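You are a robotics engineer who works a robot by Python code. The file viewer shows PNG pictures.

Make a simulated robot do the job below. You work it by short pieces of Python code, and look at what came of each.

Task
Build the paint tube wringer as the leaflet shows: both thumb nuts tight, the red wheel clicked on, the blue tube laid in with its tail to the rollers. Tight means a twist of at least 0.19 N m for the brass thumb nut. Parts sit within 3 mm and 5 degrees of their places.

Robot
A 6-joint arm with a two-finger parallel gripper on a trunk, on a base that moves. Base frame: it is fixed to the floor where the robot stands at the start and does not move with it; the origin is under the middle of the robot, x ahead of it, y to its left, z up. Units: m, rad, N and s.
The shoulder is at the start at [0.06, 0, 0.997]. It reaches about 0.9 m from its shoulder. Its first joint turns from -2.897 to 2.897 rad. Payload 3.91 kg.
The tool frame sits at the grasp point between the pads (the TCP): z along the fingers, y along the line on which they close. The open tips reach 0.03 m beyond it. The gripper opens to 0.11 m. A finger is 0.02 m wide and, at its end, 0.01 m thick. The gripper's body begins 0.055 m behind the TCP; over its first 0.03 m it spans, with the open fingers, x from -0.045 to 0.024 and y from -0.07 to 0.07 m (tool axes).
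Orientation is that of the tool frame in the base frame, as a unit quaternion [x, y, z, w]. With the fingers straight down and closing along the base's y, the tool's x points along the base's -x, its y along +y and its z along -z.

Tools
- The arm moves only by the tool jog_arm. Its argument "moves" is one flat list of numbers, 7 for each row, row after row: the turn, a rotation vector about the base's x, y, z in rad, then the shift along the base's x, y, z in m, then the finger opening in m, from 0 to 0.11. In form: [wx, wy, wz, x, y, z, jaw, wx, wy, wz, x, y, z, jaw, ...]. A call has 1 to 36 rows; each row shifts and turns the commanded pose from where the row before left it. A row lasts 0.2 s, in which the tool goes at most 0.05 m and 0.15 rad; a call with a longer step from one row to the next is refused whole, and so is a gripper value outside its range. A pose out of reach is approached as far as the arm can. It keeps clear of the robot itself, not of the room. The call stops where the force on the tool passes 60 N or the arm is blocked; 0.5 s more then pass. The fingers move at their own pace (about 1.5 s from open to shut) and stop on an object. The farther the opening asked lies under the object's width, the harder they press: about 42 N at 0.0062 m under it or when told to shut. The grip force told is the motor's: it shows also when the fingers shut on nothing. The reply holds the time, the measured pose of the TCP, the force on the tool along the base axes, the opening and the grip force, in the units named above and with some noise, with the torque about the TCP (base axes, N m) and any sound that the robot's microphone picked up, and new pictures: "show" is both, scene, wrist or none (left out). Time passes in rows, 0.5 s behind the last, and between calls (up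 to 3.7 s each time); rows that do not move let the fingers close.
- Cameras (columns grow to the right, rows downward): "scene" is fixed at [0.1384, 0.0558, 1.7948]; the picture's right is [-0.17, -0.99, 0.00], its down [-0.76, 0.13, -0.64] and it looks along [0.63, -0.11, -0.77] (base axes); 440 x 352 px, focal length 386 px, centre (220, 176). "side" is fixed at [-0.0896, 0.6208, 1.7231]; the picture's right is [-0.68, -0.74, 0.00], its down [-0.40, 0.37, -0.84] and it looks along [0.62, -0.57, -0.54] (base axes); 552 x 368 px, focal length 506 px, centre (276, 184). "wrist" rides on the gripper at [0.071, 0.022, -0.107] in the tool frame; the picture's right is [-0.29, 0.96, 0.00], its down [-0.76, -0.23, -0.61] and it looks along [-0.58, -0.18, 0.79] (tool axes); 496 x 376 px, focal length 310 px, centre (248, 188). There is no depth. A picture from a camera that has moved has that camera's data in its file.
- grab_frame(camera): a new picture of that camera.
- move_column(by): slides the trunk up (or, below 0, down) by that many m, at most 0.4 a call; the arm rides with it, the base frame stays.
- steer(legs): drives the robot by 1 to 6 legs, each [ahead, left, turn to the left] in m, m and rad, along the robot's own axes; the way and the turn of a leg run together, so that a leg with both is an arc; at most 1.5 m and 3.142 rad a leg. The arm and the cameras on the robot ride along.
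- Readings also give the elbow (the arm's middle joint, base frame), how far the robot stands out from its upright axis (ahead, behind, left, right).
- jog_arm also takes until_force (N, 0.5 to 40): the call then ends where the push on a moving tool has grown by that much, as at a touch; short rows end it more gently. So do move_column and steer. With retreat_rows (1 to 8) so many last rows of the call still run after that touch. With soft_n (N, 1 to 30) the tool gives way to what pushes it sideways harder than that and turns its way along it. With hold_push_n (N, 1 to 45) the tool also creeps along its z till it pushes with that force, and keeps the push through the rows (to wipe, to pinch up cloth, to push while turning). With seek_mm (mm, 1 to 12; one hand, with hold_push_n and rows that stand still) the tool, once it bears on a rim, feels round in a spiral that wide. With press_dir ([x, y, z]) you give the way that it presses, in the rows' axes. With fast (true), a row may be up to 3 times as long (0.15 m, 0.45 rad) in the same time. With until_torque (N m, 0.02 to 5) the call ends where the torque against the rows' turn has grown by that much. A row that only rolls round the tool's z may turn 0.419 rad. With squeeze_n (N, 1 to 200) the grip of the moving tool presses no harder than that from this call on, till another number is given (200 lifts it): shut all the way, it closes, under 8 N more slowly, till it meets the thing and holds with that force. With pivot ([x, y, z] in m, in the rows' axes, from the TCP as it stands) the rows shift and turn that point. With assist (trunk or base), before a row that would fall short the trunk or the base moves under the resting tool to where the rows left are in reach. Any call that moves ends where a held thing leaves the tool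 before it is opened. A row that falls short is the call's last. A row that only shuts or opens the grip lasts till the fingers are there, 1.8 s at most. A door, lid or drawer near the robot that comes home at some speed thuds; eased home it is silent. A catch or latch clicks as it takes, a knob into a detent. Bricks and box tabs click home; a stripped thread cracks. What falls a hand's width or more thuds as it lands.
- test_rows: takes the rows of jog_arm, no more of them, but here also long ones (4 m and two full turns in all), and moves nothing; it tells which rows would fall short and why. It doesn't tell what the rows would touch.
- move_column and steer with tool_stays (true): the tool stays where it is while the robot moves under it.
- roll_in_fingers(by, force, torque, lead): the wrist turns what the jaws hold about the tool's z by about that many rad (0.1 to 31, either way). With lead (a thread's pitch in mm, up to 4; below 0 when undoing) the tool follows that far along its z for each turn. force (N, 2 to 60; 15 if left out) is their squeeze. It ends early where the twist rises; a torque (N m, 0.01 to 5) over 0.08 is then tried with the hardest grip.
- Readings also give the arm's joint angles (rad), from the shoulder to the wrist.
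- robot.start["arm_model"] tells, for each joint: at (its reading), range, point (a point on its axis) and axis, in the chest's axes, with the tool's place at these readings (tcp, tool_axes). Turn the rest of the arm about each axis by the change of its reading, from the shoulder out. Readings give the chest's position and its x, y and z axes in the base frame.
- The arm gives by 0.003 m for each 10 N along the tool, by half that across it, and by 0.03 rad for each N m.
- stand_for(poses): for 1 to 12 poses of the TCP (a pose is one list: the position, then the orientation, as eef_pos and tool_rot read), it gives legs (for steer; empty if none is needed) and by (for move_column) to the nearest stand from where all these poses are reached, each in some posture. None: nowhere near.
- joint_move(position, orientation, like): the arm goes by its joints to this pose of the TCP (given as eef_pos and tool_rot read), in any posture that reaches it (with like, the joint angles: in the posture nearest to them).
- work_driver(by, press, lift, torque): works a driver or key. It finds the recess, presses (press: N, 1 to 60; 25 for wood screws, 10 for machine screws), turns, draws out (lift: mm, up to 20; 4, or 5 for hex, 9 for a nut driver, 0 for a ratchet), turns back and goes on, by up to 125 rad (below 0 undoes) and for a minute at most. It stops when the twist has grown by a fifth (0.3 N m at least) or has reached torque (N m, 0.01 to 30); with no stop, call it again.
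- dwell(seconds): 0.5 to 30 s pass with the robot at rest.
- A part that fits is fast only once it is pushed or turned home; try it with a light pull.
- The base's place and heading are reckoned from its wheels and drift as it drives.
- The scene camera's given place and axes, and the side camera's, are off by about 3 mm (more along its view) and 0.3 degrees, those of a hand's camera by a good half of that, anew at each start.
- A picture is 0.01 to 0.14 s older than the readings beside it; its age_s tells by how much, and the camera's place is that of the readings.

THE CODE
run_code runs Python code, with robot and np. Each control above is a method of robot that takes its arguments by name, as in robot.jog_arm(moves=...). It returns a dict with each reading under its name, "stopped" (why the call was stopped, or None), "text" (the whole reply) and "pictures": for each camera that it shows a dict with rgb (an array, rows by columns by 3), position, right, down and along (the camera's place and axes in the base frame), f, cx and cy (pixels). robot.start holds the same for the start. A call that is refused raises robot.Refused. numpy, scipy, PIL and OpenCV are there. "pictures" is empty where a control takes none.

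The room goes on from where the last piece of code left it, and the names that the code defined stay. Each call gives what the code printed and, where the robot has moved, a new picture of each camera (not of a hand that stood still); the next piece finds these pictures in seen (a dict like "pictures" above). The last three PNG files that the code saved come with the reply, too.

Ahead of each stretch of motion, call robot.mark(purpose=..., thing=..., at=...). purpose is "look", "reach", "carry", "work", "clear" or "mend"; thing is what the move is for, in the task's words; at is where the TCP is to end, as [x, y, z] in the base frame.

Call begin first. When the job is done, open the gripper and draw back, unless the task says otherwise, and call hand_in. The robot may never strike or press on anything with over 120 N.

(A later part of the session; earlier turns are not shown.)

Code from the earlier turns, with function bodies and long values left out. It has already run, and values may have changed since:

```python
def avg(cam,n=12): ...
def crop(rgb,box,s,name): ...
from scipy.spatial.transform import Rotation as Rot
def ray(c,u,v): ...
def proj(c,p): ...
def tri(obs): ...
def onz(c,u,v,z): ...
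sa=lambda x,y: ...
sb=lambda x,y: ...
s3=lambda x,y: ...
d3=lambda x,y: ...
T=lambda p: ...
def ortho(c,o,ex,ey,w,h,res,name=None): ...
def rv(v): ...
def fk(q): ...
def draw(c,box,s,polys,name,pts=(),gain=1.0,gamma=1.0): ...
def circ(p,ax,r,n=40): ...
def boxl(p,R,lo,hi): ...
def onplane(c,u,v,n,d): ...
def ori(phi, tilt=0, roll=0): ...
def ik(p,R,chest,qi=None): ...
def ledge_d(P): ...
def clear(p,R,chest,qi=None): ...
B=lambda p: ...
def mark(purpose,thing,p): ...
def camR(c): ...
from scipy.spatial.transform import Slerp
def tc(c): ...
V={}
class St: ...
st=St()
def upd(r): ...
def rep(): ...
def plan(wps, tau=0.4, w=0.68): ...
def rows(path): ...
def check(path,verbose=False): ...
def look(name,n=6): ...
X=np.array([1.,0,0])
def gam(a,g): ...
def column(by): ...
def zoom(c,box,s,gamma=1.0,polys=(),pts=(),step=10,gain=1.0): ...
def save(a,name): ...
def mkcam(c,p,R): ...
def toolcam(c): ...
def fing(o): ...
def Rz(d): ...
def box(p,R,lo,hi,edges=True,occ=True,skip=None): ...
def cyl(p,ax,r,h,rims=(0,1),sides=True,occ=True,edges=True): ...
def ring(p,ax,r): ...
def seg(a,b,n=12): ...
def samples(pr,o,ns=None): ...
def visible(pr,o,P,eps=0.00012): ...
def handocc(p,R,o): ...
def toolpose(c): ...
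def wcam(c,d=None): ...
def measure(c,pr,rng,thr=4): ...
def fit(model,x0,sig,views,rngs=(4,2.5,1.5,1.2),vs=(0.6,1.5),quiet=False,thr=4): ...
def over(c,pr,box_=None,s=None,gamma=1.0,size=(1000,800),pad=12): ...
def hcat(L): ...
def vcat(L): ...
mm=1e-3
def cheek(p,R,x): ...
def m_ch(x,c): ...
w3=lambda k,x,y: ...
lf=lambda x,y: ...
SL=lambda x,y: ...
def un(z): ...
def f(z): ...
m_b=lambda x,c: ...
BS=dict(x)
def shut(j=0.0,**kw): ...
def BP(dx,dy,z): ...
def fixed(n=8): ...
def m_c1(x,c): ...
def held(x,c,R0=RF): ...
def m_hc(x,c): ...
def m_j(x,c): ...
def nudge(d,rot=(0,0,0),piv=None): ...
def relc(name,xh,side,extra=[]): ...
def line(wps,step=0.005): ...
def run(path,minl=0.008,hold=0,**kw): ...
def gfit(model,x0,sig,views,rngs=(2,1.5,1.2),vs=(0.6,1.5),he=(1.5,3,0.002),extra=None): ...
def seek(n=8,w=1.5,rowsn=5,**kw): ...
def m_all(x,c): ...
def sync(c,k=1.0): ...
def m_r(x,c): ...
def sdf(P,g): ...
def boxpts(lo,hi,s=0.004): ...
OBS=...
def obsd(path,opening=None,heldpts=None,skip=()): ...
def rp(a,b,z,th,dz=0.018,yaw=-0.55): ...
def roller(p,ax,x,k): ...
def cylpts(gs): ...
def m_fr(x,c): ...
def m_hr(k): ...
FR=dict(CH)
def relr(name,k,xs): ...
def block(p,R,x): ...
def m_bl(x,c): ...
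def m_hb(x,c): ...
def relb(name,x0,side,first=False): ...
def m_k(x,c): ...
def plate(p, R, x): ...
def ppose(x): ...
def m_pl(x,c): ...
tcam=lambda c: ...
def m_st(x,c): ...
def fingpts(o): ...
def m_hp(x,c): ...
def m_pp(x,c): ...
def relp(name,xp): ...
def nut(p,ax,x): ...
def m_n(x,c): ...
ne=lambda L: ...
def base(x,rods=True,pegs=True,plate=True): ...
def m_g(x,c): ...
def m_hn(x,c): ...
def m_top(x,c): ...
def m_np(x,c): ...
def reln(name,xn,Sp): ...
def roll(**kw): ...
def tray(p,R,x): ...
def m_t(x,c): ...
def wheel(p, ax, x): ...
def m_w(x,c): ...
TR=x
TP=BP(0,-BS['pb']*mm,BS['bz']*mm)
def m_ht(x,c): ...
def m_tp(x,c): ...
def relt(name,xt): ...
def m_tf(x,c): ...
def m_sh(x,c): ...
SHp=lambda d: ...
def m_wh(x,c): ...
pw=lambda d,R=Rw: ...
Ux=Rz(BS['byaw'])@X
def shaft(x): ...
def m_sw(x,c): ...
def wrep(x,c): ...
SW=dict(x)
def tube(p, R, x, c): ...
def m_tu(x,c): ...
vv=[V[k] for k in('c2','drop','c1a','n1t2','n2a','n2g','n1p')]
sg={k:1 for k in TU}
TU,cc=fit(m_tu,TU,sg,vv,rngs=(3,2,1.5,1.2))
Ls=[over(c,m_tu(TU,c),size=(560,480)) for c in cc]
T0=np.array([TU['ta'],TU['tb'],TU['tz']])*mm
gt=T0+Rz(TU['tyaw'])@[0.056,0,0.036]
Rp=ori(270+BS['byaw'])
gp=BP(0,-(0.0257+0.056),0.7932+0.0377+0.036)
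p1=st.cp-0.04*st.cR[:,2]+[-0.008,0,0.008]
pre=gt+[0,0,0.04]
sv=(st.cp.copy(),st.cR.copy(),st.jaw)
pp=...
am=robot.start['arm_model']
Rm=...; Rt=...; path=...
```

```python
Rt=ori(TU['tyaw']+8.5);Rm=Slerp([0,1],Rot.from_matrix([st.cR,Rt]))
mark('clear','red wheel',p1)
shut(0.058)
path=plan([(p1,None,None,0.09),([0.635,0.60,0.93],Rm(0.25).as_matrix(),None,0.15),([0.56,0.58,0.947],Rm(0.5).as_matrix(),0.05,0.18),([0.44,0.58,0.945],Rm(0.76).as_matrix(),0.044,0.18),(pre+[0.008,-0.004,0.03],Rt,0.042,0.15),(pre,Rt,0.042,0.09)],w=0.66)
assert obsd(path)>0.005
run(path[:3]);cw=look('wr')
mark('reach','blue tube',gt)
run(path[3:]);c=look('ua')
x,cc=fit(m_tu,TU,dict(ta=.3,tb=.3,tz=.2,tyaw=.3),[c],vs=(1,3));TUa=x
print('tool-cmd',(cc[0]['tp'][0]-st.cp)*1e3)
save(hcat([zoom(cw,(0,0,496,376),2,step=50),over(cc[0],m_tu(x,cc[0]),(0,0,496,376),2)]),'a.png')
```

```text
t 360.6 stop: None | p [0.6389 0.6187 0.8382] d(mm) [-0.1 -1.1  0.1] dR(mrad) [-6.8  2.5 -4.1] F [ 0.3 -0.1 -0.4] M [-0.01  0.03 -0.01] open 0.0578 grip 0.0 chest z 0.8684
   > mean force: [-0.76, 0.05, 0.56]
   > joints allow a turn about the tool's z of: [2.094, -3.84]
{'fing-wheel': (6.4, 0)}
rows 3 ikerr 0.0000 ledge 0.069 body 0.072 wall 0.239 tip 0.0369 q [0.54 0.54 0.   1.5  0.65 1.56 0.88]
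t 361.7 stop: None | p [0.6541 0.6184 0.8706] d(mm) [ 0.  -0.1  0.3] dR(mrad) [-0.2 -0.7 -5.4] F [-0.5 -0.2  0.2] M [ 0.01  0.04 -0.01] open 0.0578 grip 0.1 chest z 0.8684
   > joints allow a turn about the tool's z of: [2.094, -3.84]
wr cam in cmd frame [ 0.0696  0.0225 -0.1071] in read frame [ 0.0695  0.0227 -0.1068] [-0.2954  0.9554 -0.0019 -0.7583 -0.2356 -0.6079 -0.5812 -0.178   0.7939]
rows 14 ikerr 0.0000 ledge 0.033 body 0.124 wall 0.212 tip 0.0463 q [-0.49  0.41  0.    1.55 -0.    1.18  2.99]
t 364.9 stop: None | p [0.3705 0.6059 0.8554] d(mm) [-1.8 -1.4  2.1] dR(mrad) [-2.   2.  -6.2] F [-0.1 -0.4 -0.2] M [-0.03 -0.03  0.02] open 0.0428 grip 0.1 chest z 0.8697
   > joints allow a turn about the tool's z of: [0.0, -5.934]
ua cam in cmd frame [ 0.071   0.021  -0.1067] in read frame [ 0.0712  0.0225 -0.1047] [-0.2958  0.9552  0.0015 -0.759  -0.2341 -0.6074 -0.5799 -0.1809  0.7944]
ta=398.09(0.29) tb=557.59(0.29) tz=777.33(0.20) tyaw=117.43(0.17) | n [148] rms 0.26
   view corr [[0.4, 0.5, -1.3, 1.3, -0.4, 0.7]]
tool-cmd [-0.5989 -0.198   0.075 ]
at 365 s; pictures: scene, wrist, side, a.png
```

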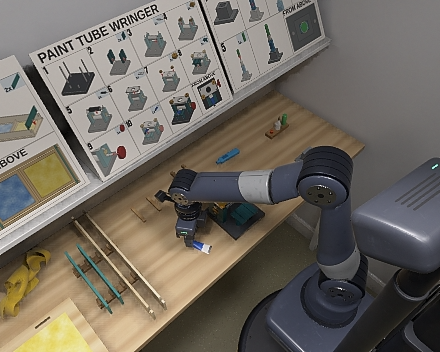

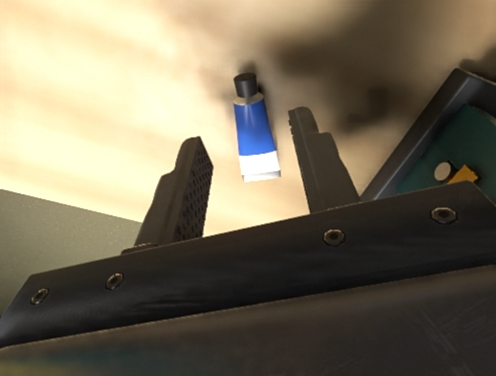

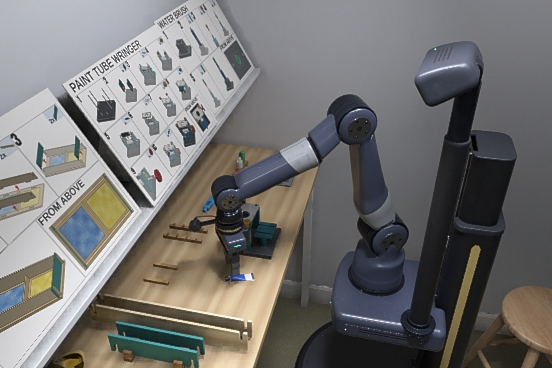

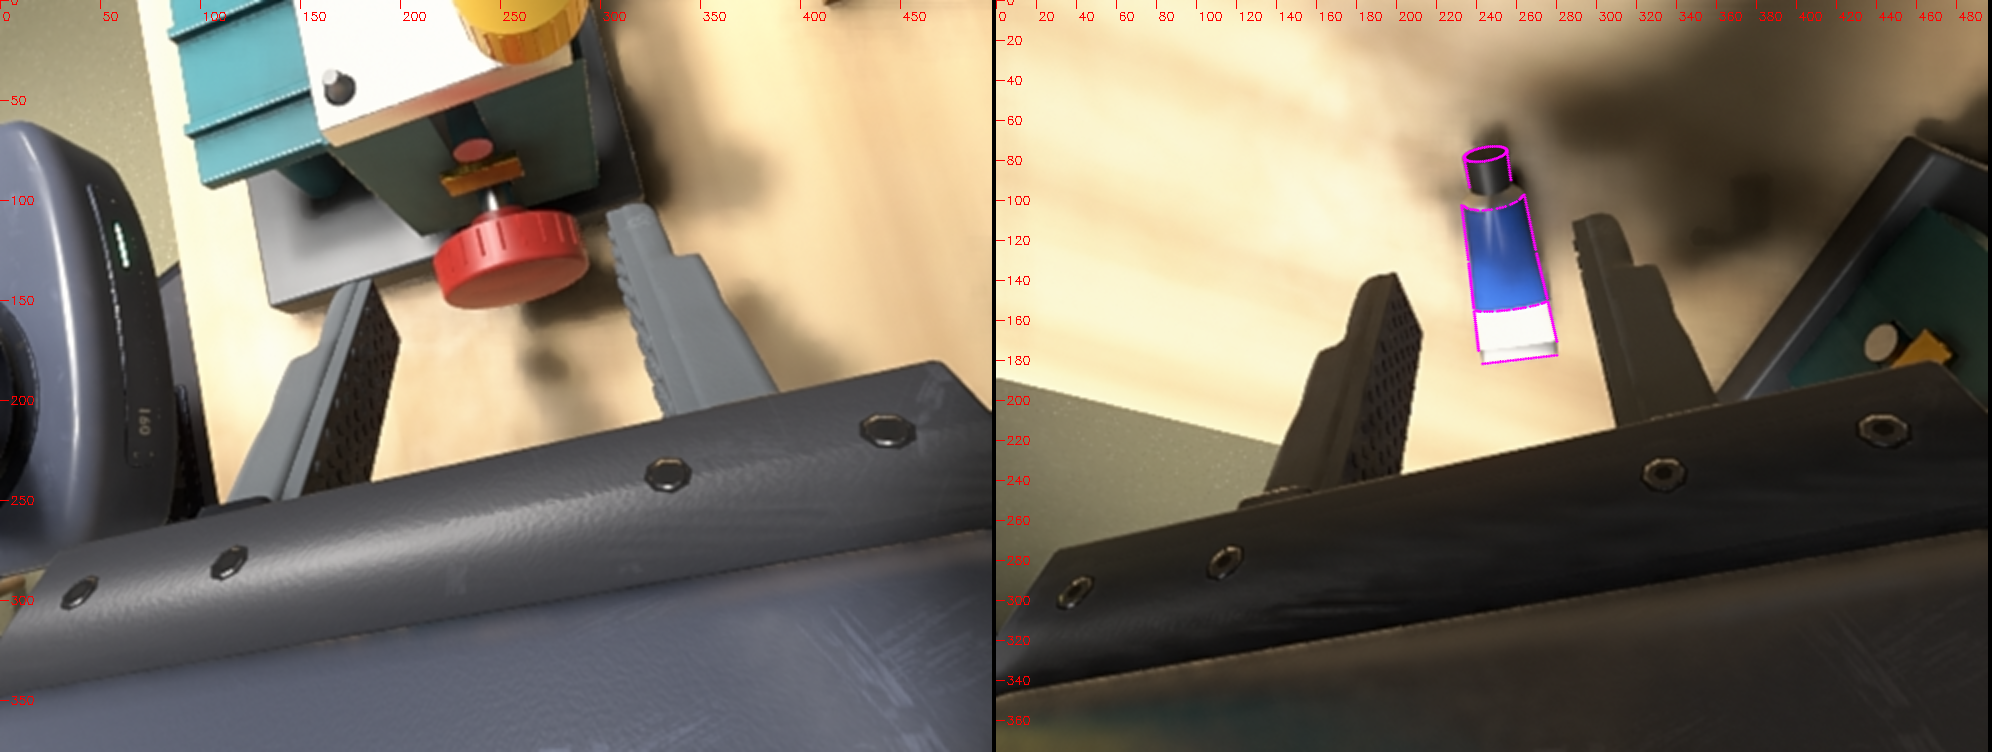

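```python
def m_ww(x,c):
    ax=Rz(BS['byaw'])@rv(np.radians([0,x['wp'],x['wy']]))@X
    return m_top(x,c)+wheel(BP(x['wd']*mm,x['wl']*mm,0.8187+x['wu']*mm),ax,x)+ne(OBS['tray'])
WW=dict(SW,wd=88.8,wl=0,wu=0,wp=0,wy=0)
WW,cw_=fit(m_ww,WW,dict(wd=2,wl=1,wu=1,wp=1,wy=1),[cw],vs=(1.5,3))
gt2=T0+Rz(TU['tyaw'])@[0.050,0,0.0358]+Rt[:,0]*0.006+[0.0005,0.0002,0]
run(plan([(gt2,Rt,0.038,0.06)]));c=look('ug')
x,cc=fit(m_tu,TU,dict(ta=.2,tb=.2,tz=.1,tyaw=.3),[c],vs=(1.5,3))
p,R=cc[0]['tp'];print('tool-cmd',(p-st.cp)*1e3,'tail in tool',R.T@(np.array([x['ta'],x['tb'],x['tz']])*mm-p)*1e3)
save(hcat([over(cw_[0],m_ww(WW,cw_[0]),(80,0,340,190),4),over(cc[0],m_tu(x,cc[0]),(150,60,350,250),4)]),'a.png')
```

```text
wd=89.87(0.20) wl=0.62(0.11) wu=1.67(0.50) wp=-0.83(0.25) wy=0.46(0.31) | n [448] rms 0.28
   view corr [[1.1, 0.5, 0.2, 0.2, -3.7, 6.1]]
rows 6 ikerr 0.0000 ledge 0.065 body 0.091 wall 0.212 tip 0.0061 q [-0.49  0.47  0.    1.61  0.    1.06  2.99]
t 366.4 stop: None | p [0.3697 0.6069 0.8126] d(mm) [-2.3 -0.1 -0.5] dR(mrad) [-2.   2.  -6.2] F [0.4 0.3 0.2] M [ 0.03  0.03 -0.02] open 0.04 grip 0.1 chest z 0.8697
   > joints allow a turn about the tool's z of: [0.0, -5.934]
ug cam in cmd frame [ 0.0714  0.0212 -0.1053] in read frame [ 0.0702  0.0224 -0.1059] [-0.2949  0.9555  0.0029 -0.7597 -0.2326 -0.6073 -0.5796 -0.1813  0.7944]
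ta=398.11(0.20) tb=557.63(0.20) tz=777.28(0.10) tyaw=117.45(0.17) | n [167] rms 0.24
   view corr [[0.8, -0.0, 0.6, 1.9, 0.0, 0.4]]
tool-cmd [-0.5011  0.1433 -0.0719] tail in tool [-55.8578  -7.2653  35.5864]
at 366 s; pictures: scene, wrist, side, a.png
```

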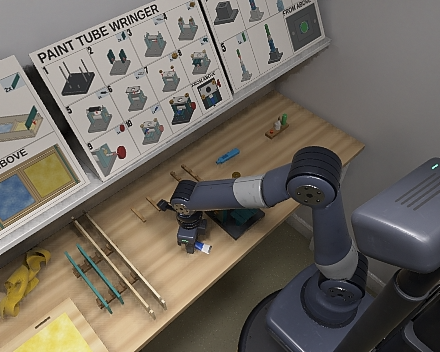

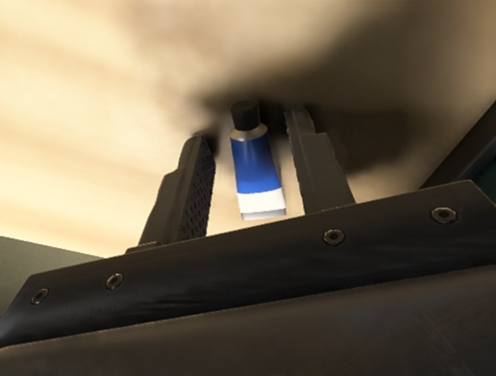

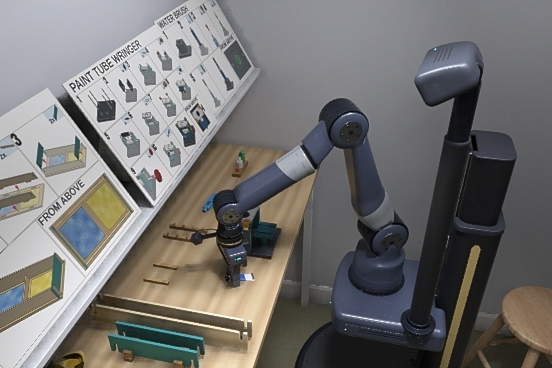

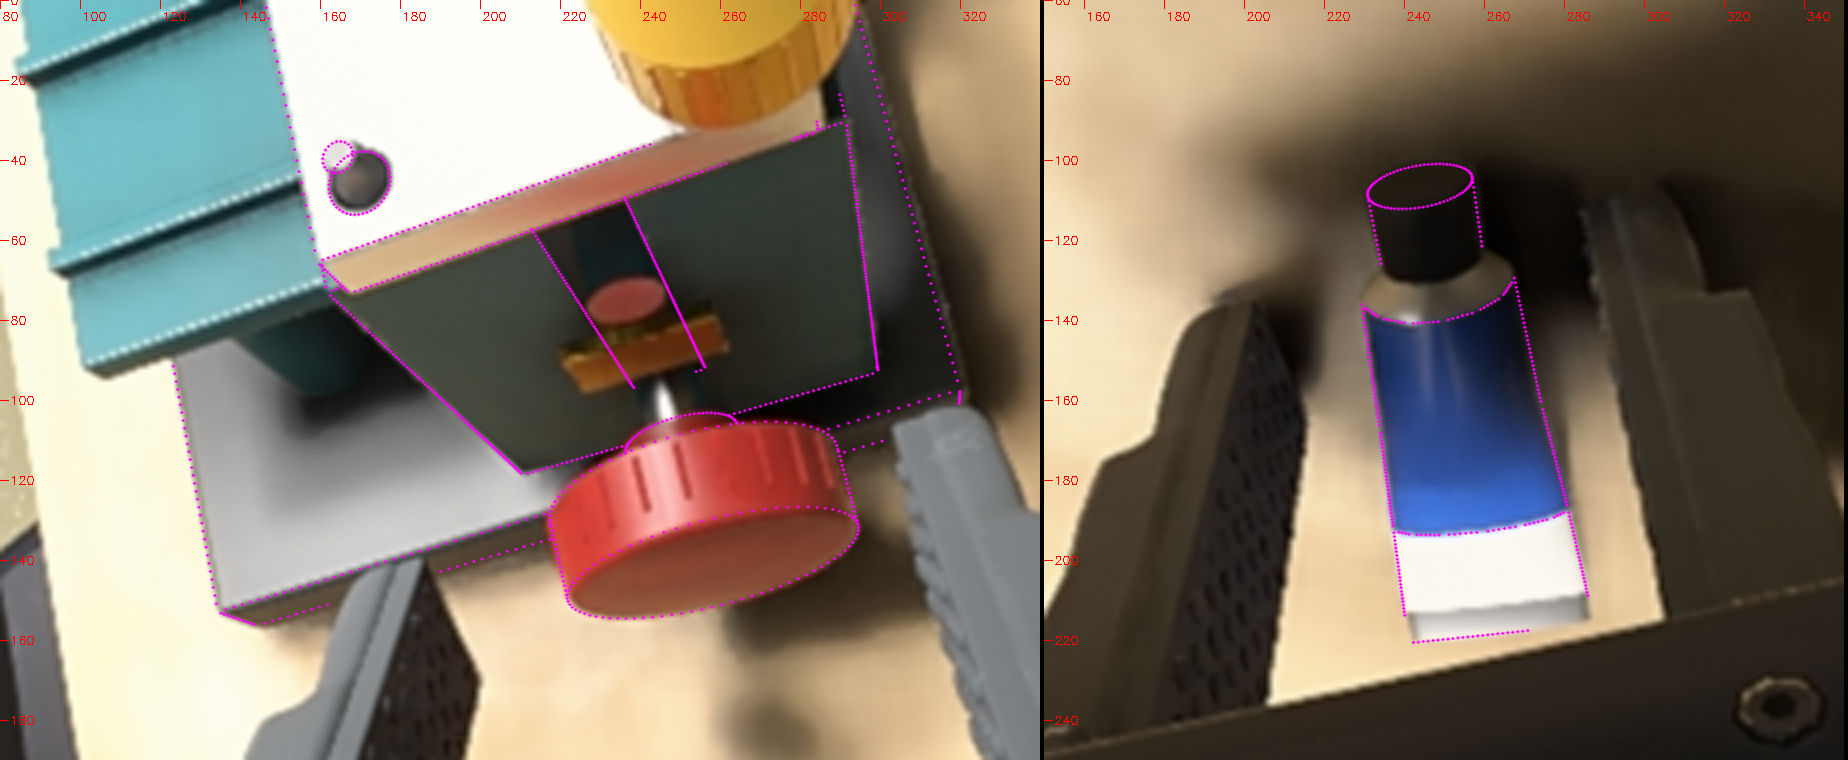

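```python
shut(0.0,squeeze_n=20)
c=look('ug2')
R0T=np.diag([1.,-1,-1])
def m_uh(x,c): return tube(*held(x,c,R0T),x,c)
UH=dict(TU,hx=-56,hy=-4,hz=35.6,rx=0,ry=0,rz=-4.5)
best=None
for rz in(-8,-6,-4,-2,0):
    x,cc=fit(m_uh,dict(UH,rz=rz,hy=48*np.sin(np.radians(rz))),dict(hx=1.5,hy=3,hz=1,rx=2,ry=2,rz=3),[c],vs=(0.01,0.01),rngs=(4,2.5,1.5))
save(hcat([zoom(c,(150,60,350,250),4),over(cc[0],m_uh(x,cc[0]),(150,60,350,250),4)]),'a.png')
```

```text
t 368.2 stop: None | p [0.3704 0.6063 0.8131] d(mm) [-1.6 -0.7  0. ] dR(mrad) [-0.   2.  -6.2] F [0.6 0.7 1.4] M [ 0.01  0.02 -0.02] open 0.0195 grip 19.8 chest z 0.8697
   > mean force: [0.29, -0.01, 0.64]
   > joints allow a turn about the tool's z of: [0.0, -5.934]
ug2 cam in cmd frame [ 0.0723  0.0217 -0.1078] in read frame [ 0.0722  0.0228 -0.1078] [-0.2942  0.9557  0.0001 -0.7609 -0.2344 -0.605  -0.5782 -0.1781  0.7962]
hx=-56.18(0.37) hy=-1.96(0.16) hz=34.74(0.45) rx=0.25(1.41) ry=-0.42(0.33) rz=-2.54(0.23) | n [110] rms 0.20
   view corr [[-0.0, 0.0, -0.0, -0.0, -0.0, 0.0]]
hx=-56.16(0.36) hy=-1.95(0.16) hz=34.74(0.45) rx=0.33(1.41) ry=-0.44(0.32) rz=-2.53(0.23) | n [113] rms 0.20
   view corr [[-0.0, -0.0, 0.0, 0.0, -0.0, -0.0]]
hx=-56.15(0.36) hy=-1.94(0.16) hz=34.74(0.45) rx=0.41(1.41) ry=-0.45(0.32) rz=-2.51(0.23) | n [113] rms 0.20
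   view corr [[0.0, 0.0, -0.0, 0.0, -0.0, -0.0]]
hx=-56.14(0.36) hy=-1.93(0.16) hz=34.74(0.45) rx=0.49(1.41) ry=-0.47(0.32) rz=-2.49(0.23) | n [113] rms 0.20
   view corr [[-0.0, -0.0, 0.0, -0.0, -0.0, 0.0]]
hx=-56.13(0.36) hy=-1.91(0.16) hz=34.75(0.45) rx=0.63(1.41) ry=-0.49(0.32) rz=-2.46(0.23) | n [114] rms 0.20
   view corr [[0.0, 0.0, -0.0, -0.0, -0.0, 0.0]]
at 368 s; pictures: scene, wrist, side, a.png
```

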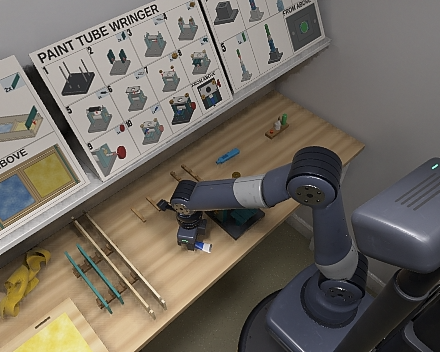

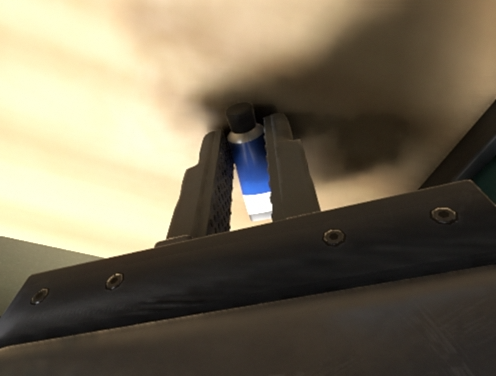

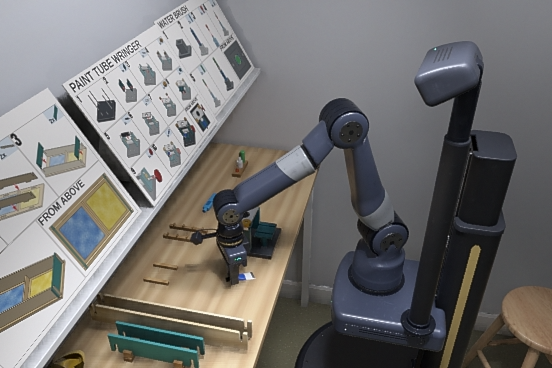

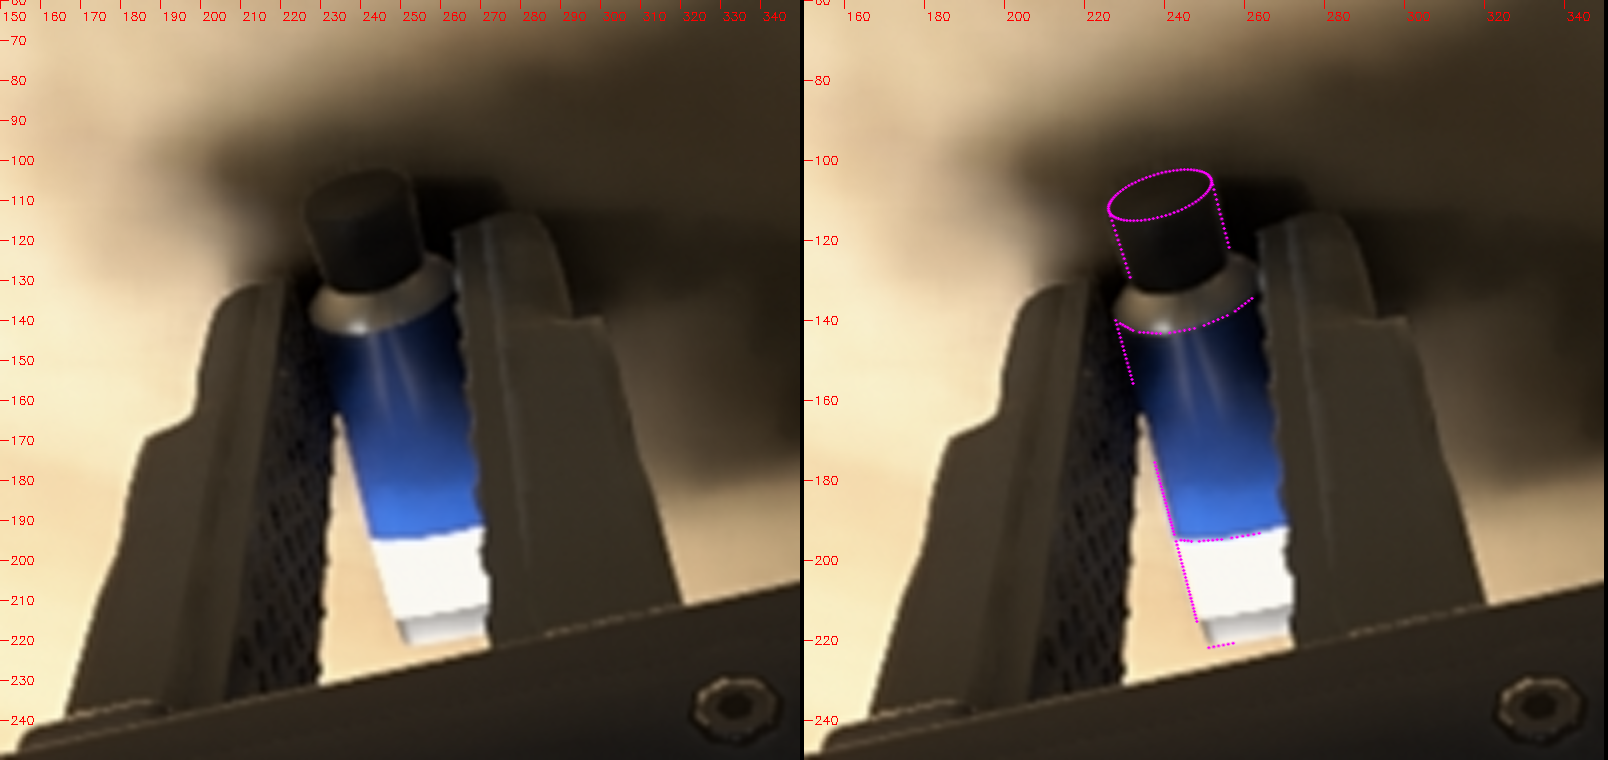

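```python
UH=dict(x,rx=0)
def tube_in_tool(x): return np.array([x['hx'],x['hy'],x['hz']])*mm,R0T@rv(np.radians([x['rx'],x['ry'],x['rz']]))
hu,Ru=tube_in_tool(UH)
UP=np.array([[s,a*np.cos(t),(b if s<66 else 9)+b*np.sin(t)] for s in np.linspace(0,77,24) for a,b in[(np.interp(s,[0,24,64,68,77],[14.3,12.4,9.1,6,6]),np.interp(s,[0,24,44,64,68,77],[.6,3,7,9,6,6]))] for t in np.linspace(0,6.283,16)])*mm@Ru.T+hu
TT=BP(0,-0.0258,0.7932+0.0377);RTT=Rz(270+BS['byaw'])
Rp=RTT@Ru.T;gp=TT-Rp@hu
phi0=TU['tyaw']+8.5;phi1=np.degrees(np.arctan2(Rp[1,0],Rp[0,0]))%360;print(gp,phi0,phi1)
Rm=Slerp([0,1],Rot.from_matrix([st.cR,Rp]))
prep=gp+[0,-0.012,0.014]
path=plan([(st.cp+[0,0,0.02],Rm(0.01).as_matrix(),None,0.06),([0.405,0.555,0.872],Rm(0.42).as_matrix(),None,0.12),([0.475,0.522,0.888],Rm(0.8).as_matrix(),None,0.12),(prep+[-0.004,-0.003,0.005],Rp,None,0.1),(prep,Rp,None,0.04)],w=0.68)
print(np.degrees(Rot.from_matrix(Rp@st.cR.T).as_rotvec()))
d=obsd(path,0.0195,UP);t=robot.test_rows(moves=rows(path))['text'];print(t)
assert d>0.006 and t.startswith('every')
mark('carry','blue tube',gp)
run(path);c=look('up')
def m_up(x,c):
    return m_top(x,c)+tray(TP,Rz(BS['byaw']),TR)+ne(OBS['wheel'])+m_uh(dict(UH,**{k:x[k] for k in('hx','hy','hz','rx','ry','rz')}),c)+[box(*held(x,c,R0T),[0,-.0135,0],[.03,.0135,.003],edges=False),box(*held(x,c,R0T),[0.03,-.0115,0],[.064,.0115,.01],edges=False)]
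X0=dict(FR,**{k:UH[k] for k in('hx','hy','hz','rx','ry','rz')})
w=wcam(c)
save(hcat([zoom(c,(0,0,496,376),2,step=50),over(w,m_up(X0,w),(0,0,496,376),2)]),'a.png')
```

```text
[0.5377 0.5394 0.8652] 125.99365604091413 271.8849978734611
[  0.197   -0.6171 145.8902]
{'fing-tray': (12.5, 23), 'held-cheeks': (9.3, 14), 'held-tray': (10.9, 23)}
every row is in reach
rows 24 ikerr 0.0000 ledge 0.074 body 0.094 wall 0.213 tip 0.0090 q [-0.1   0.06  0.    1.89  0.    1.19  0.05]
t 373.3 stop: None | p [0.537  0.526  0.8796] d(mm) [-0.7 -1.4  0.4] dR(mrad) [  5.   -3.9 -10.6] F [ 0.4 -0.4  0.3] M [0.02 0.02 0.03] open 0.0194 grip 19.5 chest z 0.8697
   > joints allow a turn about the tool's z of: [2.793, -2.967]
up cam in cmd frame [ 0.072   0.022  -0.1057] in read frame [ 0.0704  0.0201 -0.1057] [-0.3001  0.954   0.002  -0.7553 -0.2364 -0.6113 -0.5826 -0.185   0.7914]
at 373 s; pictures: scene, wrist, side, a.png
```

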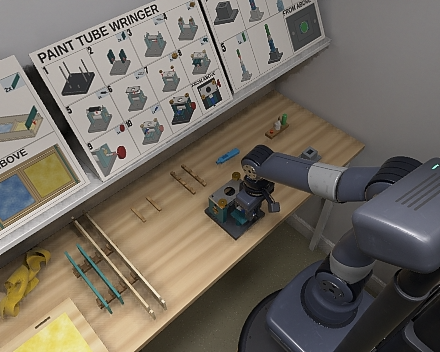

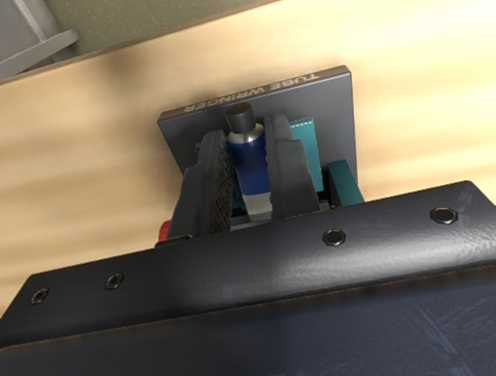

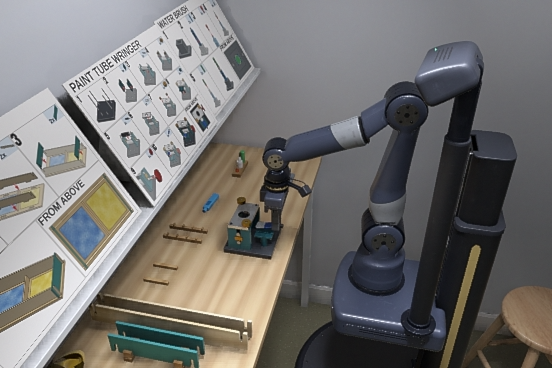

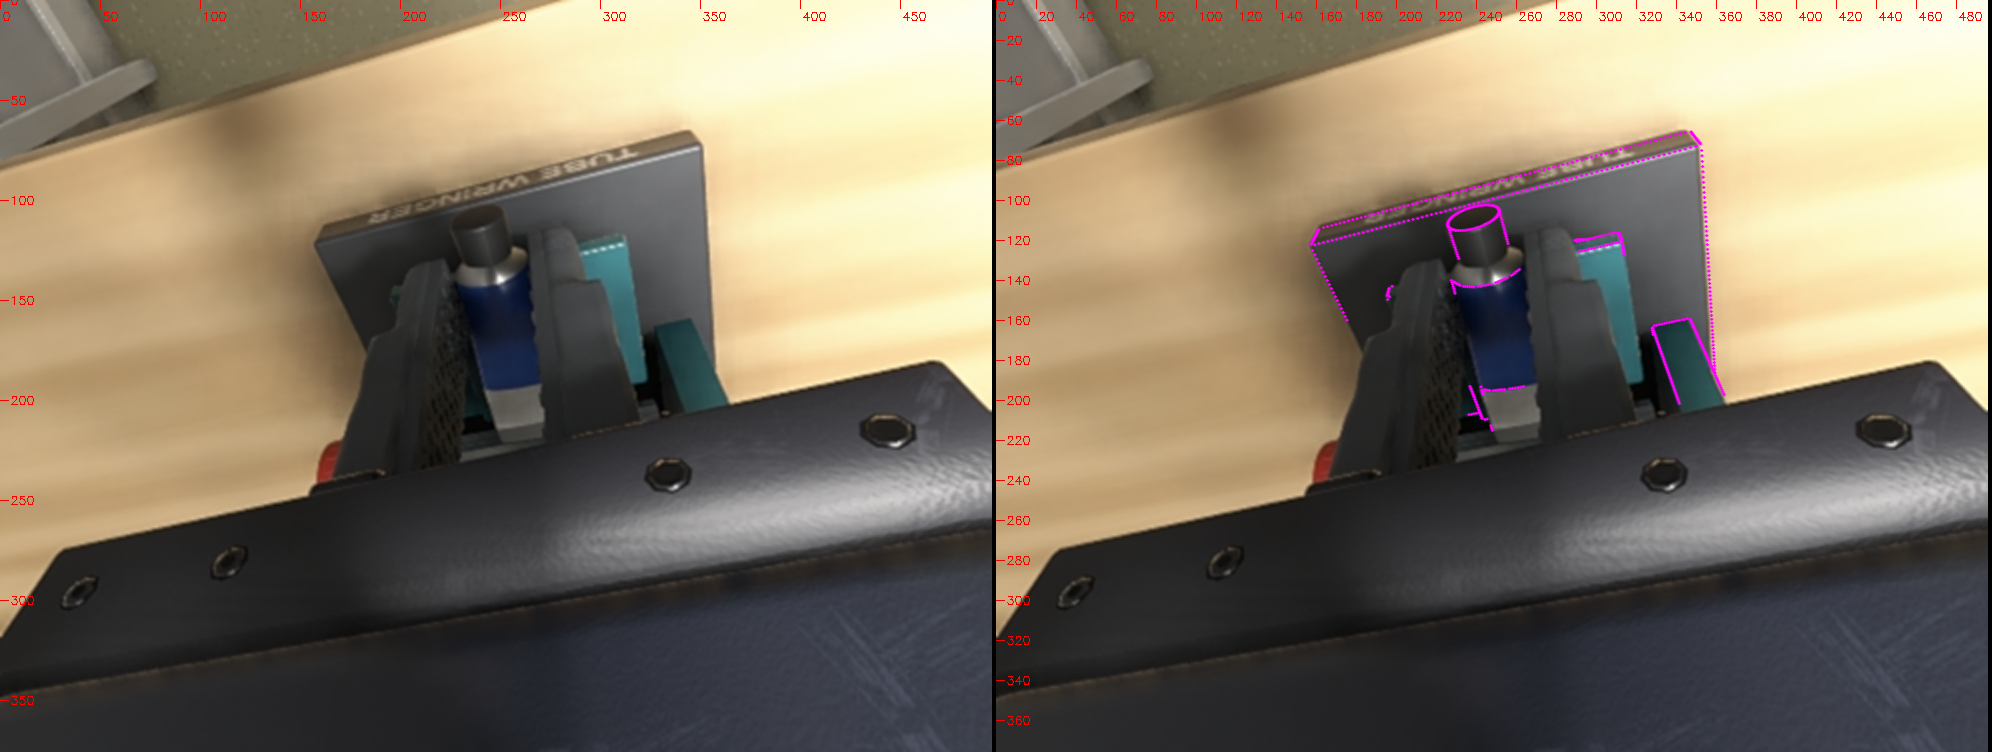

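```python
x,cc=fit(m_up,X0,dict(hx=.5,hy=.5,hz=.5,ry=.5,rz=.7),[c],vs=(1,3))
def urep(x,c):
    p,R=held(x,c,R0T);Rb=Rz(BS['byaw']);o=BP(0,0,0.7932+0.0377)
    t=Rb.T@(p-o)*1e3;m=Rb.T@(p+R[:,0]*0.0385-o)*1e3;e=np.degrees(Rot.from_matrix(R@RTT.T).as_rotvec())
    print('tail',np.round(t,2),'mid',np.round(m,2),'rot',np.round(e,2),'tips over deck %.1f'%((c['tp'][0][2]-0.032-o[2])*1e3),'tool-cmd',np.round((c['tp'][0]-st.cp)*1e3,2));return m,e
m,e=urep(x,cc[0]);XU=x
lf=V['leaf'];print(lf['rgb'].shape,lf['position'])
save(zoom(lf,(0,0,496,376),3,step=50),'a.png')
```

```text
hx=-55.92(0.23) hy=-1.88(0.24) hz=34.58(0.28) ry=-0.65(0.23) rz=-2.34(0.19) | n [272] rms 0.22
   view corr [[-0.6, -0.0, 0.7, 0.9, -0.7, 3.0]]
tail [ -0.46 -38.98  15.37] mid [ -0.66 -77.48  15.3 ] rot [ 0.09 -0.24 -0.3 ] tips over deck 17.2 tool-cmd [-1.12 -1.11  0.95]
(376, 496, 3) [0.4654 0.5137 1.2551]
at 373 s; pictures: a.png
```

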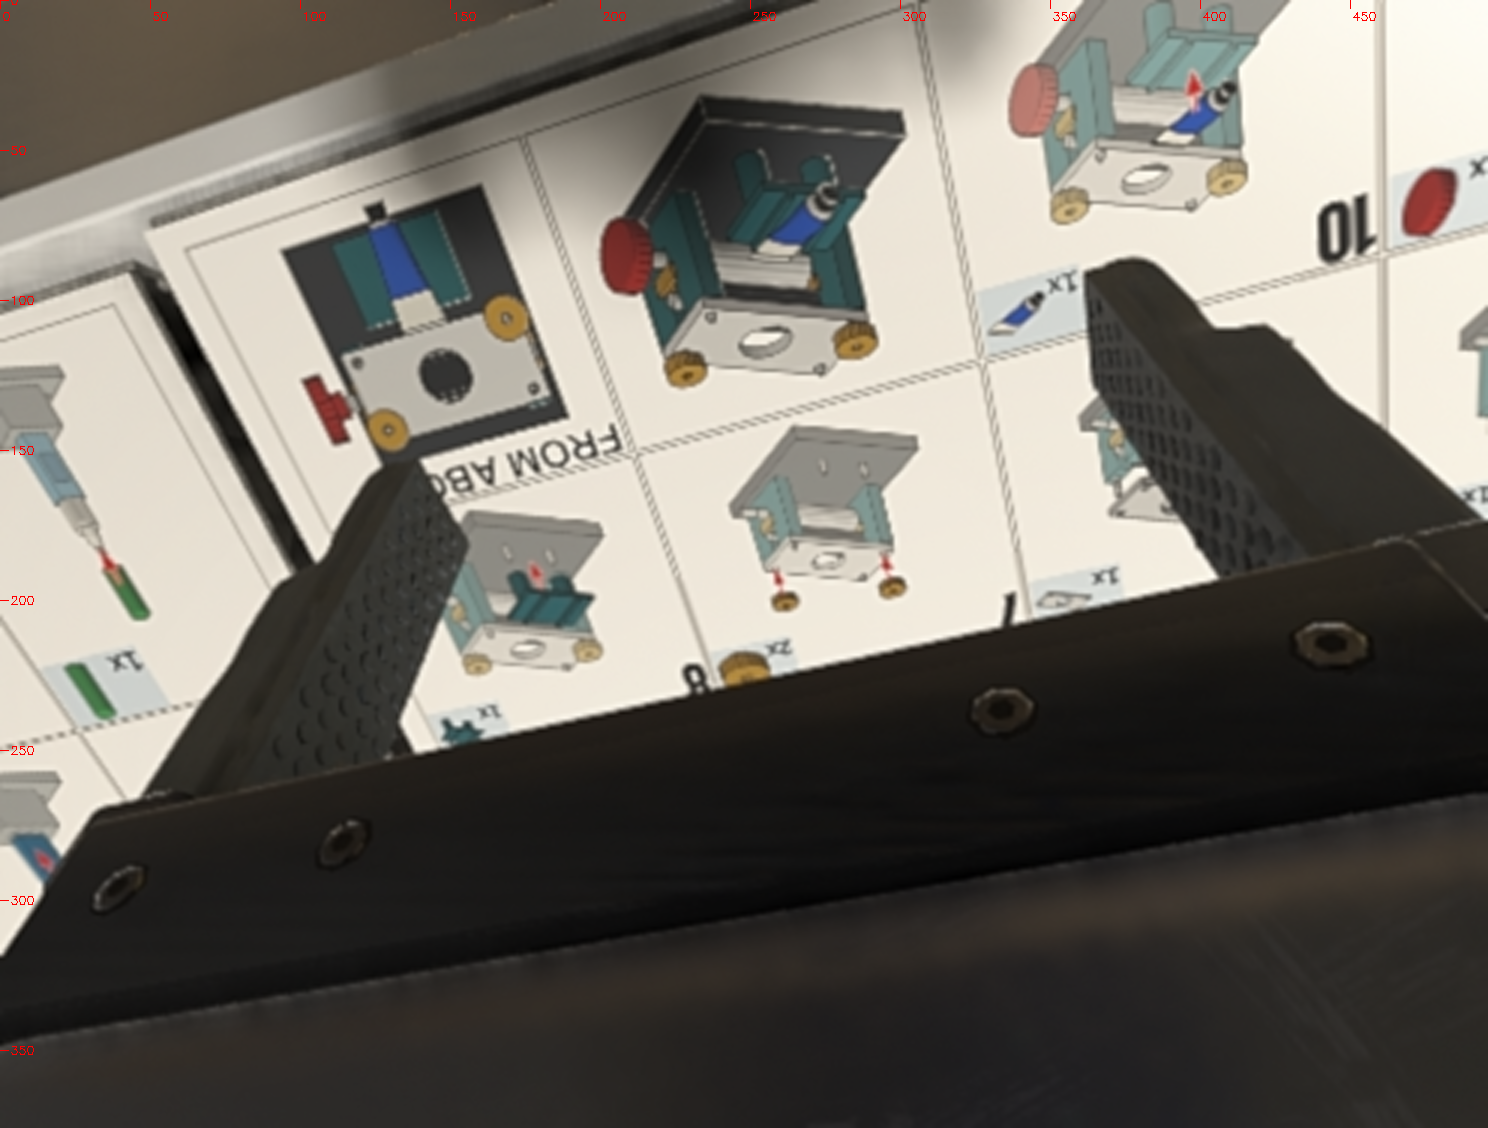

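```python
d=Rz(BS['byaw'])@np.array([-m[0],-64.2-m[1],3.5-m[2]])
p,R=nudge(d,(0,0,0.3),(-17,0,34))
run(plan([(p+[0,-0.001,0.003],R,None,0.04),(p,R,None,0.015)]),until_force=4)
c=look('up2')
x,cc=fit(m_up,XU,dict(hx=.3,hy=.3,hz=.3,ry=.3,rz=.4),[c],vs=(1,3));m,e=urep(x,cc[0])
save(hcat([zoom(c,(130,40,390,260),3,step=50,gamma=.7),over(cc[0],m_up(x,cc[0]),(130,40,390,260),3,gamma=.7)]),'a.png')
```

```text
rows 5 ikerr 0.0000 ledge 0.137 body 0.145 wall 0.341 tip 0.0603 q [-0.09  0.11  0.    1.88 -0.    1.15  0.04]
t 375.3 stop: None | p [0.5382 0.5399 0.867 ] d(mm) [-0.5 -0.8 -0.4] dR(mrad) [ 3.1 -3.4 -5.1] F [-0.8 -1.6  0.1] M [-0.02  0.04  0.01] open 0.0194 grip 19.9 chest z 0.8697
   > joints allow a turn about the tool's z of: [2.967, -2.967]
up2 cam in cmd frame [ 0.0715  0.0223 -0.1058] in read frame [ 0.0705  0.021  -0.1065] [-0.2954  0.9554  0.0008 -0.7567 -0.2334 -0.6107 -0.5832 -0.181   0.792 ]
hx=-55.94(0.18) hy=-1.85(0.22) hz=34.62(0.22) ry=-0.72(0.18) rz=-2.17(0.18) | n [373] rms 0.23
   view corr [[-0.1, -0.3, 1.2, 3.7, 1.6, 3.2]]
tail [ -0.27 -25.38   3.68] mid [  0.05 -63.88   3.61] rot [ 0.11 -0.06  0.48] tips over deck 5.5 tool-cmd [-0.95 -0.86  1.02]
at 375 s; pictures: scene, wrist, side, a.png
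```

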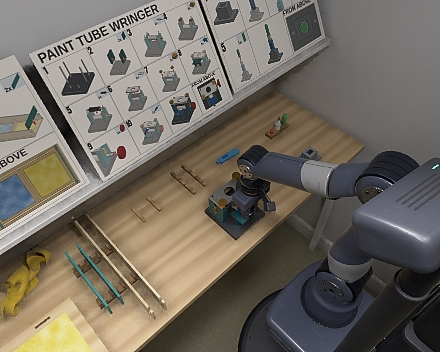

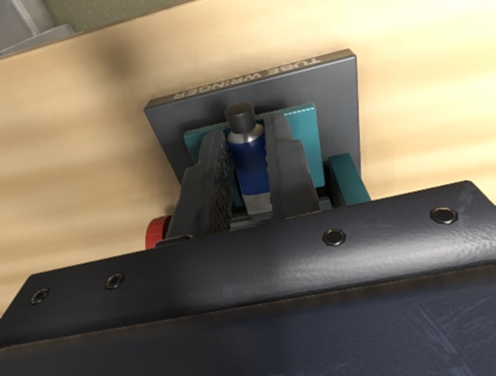

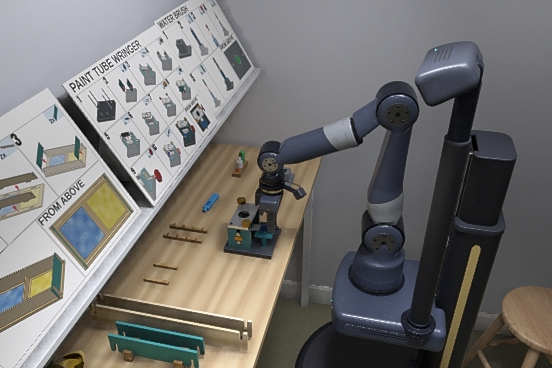

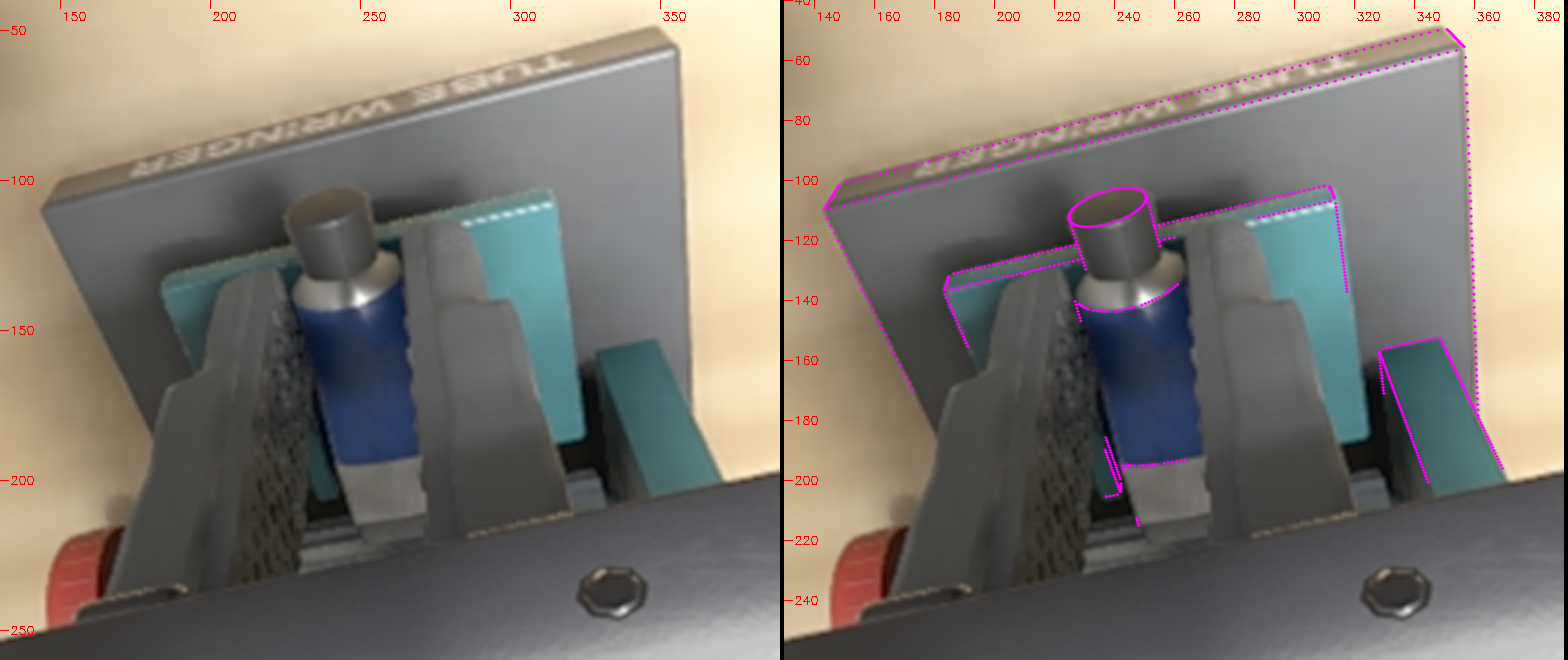

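```python
p,R=nudge([0,-0.2,-4.0],(0,0,-0.2),(-17,0,34))
run(line([(p,R)],0.0007),until_force=2,hold=2)
c=look('up3')
x,cc=fit(m_up,x,dict(hx=.3,hy=.3,hz=.3,ry=.5,rz=.4),[c],vs=(1,3));m,e=urep(x,cc[0])
sc,sd=fixed()
save(hcat([over(cc[0],m_up(x,cc[0]),(130,40,390,260),3,gamma=.7),zoom(sd,(235,200,295,265),10,gamma=.7)]),'a.png')
```

```text
rows 6 ikerr 0.0000 ledge 0.137 body 0.141 wall 0.341 tip 0.0563 q [-0.09  0.12  0.    1.88 -0.    1.14  0.04]
t 376.3 stop: stopped in row 2: the force on the tool changed by as much as was asked; the commanded pose now lies on the row's line, as far along as the tool got | p [0.5378 0.5399 0.867 ] d(mm) [-0.8 -0.8  0.1] dR(mrad) [ 3.1 -3.4 -4.7] F [ 0.7 -0.9  1.6] M [0. 0. 0.] open 0.0194 grip 20.0 chest z 0.8696
   > joints allow a turn about the tool's z of: [2.967, -2.967]
   > stopped in row 2: the force on the tool changed by as much as was asked; the commanded pose now lies on the row's line, as far along as the tool got
up3 cam in cmd frame [ 0.0716  0.0227 -0.1063] in read frame [ 0.0706  0.0211 -0.1065] [-0.2953  0.9554  0.0014 -0.7562 -0.2329 -0.6114 -0.5838 -0.1817  0.7913]
hx=-55.92(0.19) hy=-1.81(0.22) hz=34.65(0.22) ry=-0.78(0.21) rz=-2.07(0.18) | n [362] rms 0.22
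   view corr [[-0.1, -0.0, 1.3, 2.5, 1.2, 3.0]]
tail [ -0.54 -25.14   3.72] mid [ -0.17 -63.64   3.72] rot [ 0.01 -0.11  0.56] tips over deck 5.6 tool-cmd [-1.22 -0.55  1.56]
at 376 s; pictures: scene, wrist, side, a.png
```

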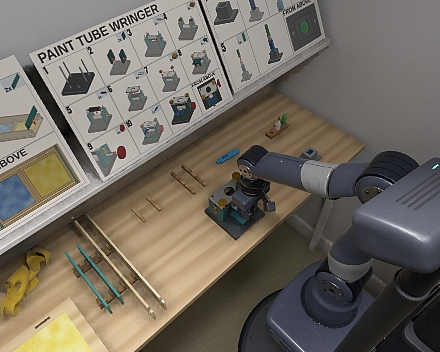

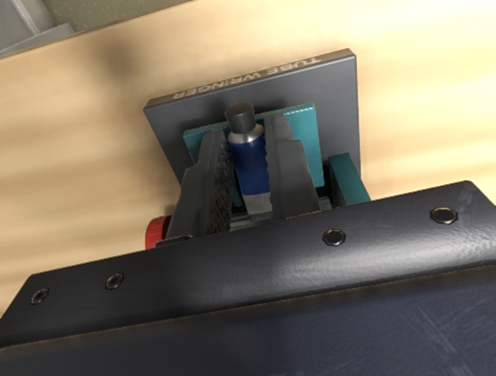

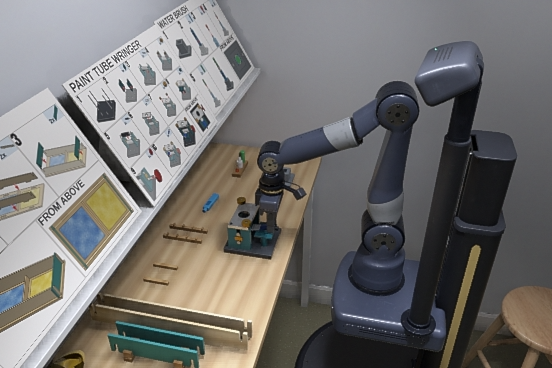

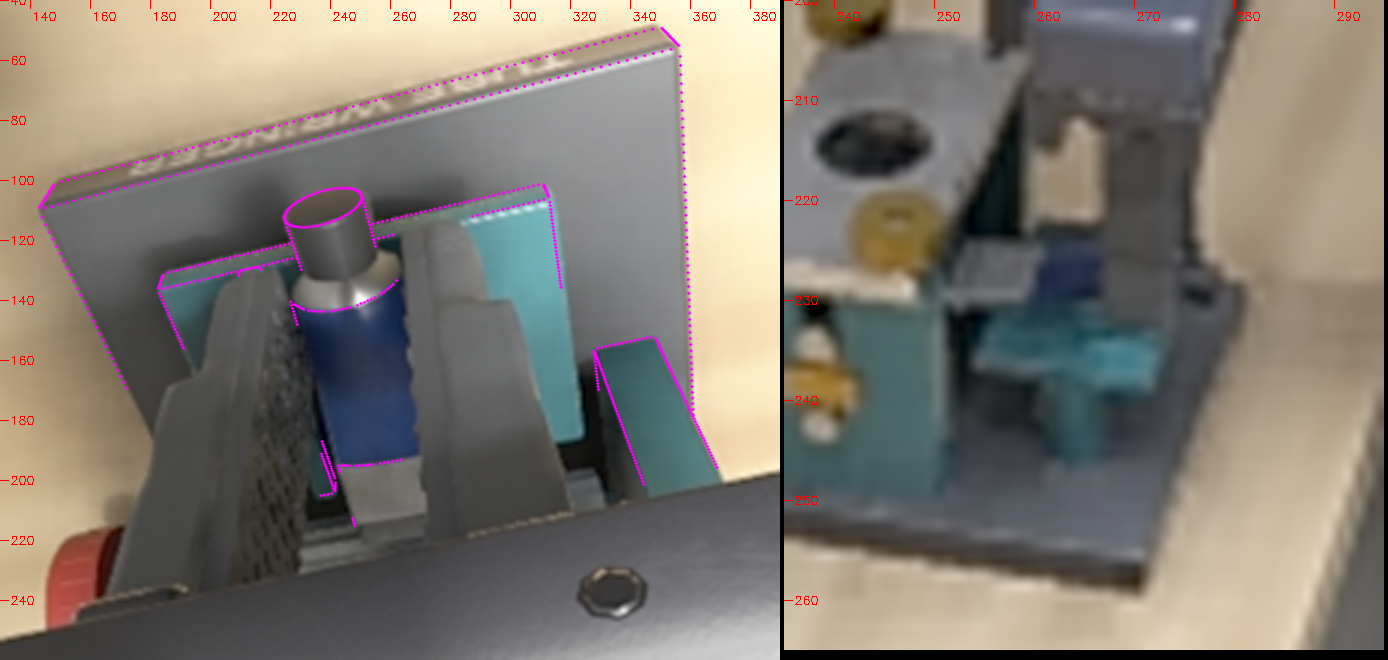

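```python
r=robot.dwell(seconds=0.8);upd(r);rep()
print(wcam(c)['tp'][0],wcam(V['ug2'])['tp'][0],V['ug2']['p'],st.p)
print('rise of tool since grasp',(wcam(c)['tp'][0][2]-wcam(V['ug2'])['tp'][0][2])*1e3,'deck over table',793.2+37.7-TU['tz'])
```

```text
t 377.1 stop: None | p [0.5378 0.5399 0.867 ] d(mm) [-0.8 -0.8  0.1] dR(mrad) [ 3.1 -3.4 -4.7] F [ 1.1 -0.7  0.7] M [-0.02  0.01  0.  ] open 0.0194 grip 19.6 chest z 0.8697
   > mean force: [0.36, -0.66, 0.8]
[0.5375 0.5401 0.8672] [0.3711 0.6076 0.8138] [0.3704 0.6063 0.8131] [0.5378 0.5399 0.867 ]
rise of tool since grasp 53.40313728532187 deck over table 53.62134582604165
at 377 s; pictures: scene, wrist, side
```

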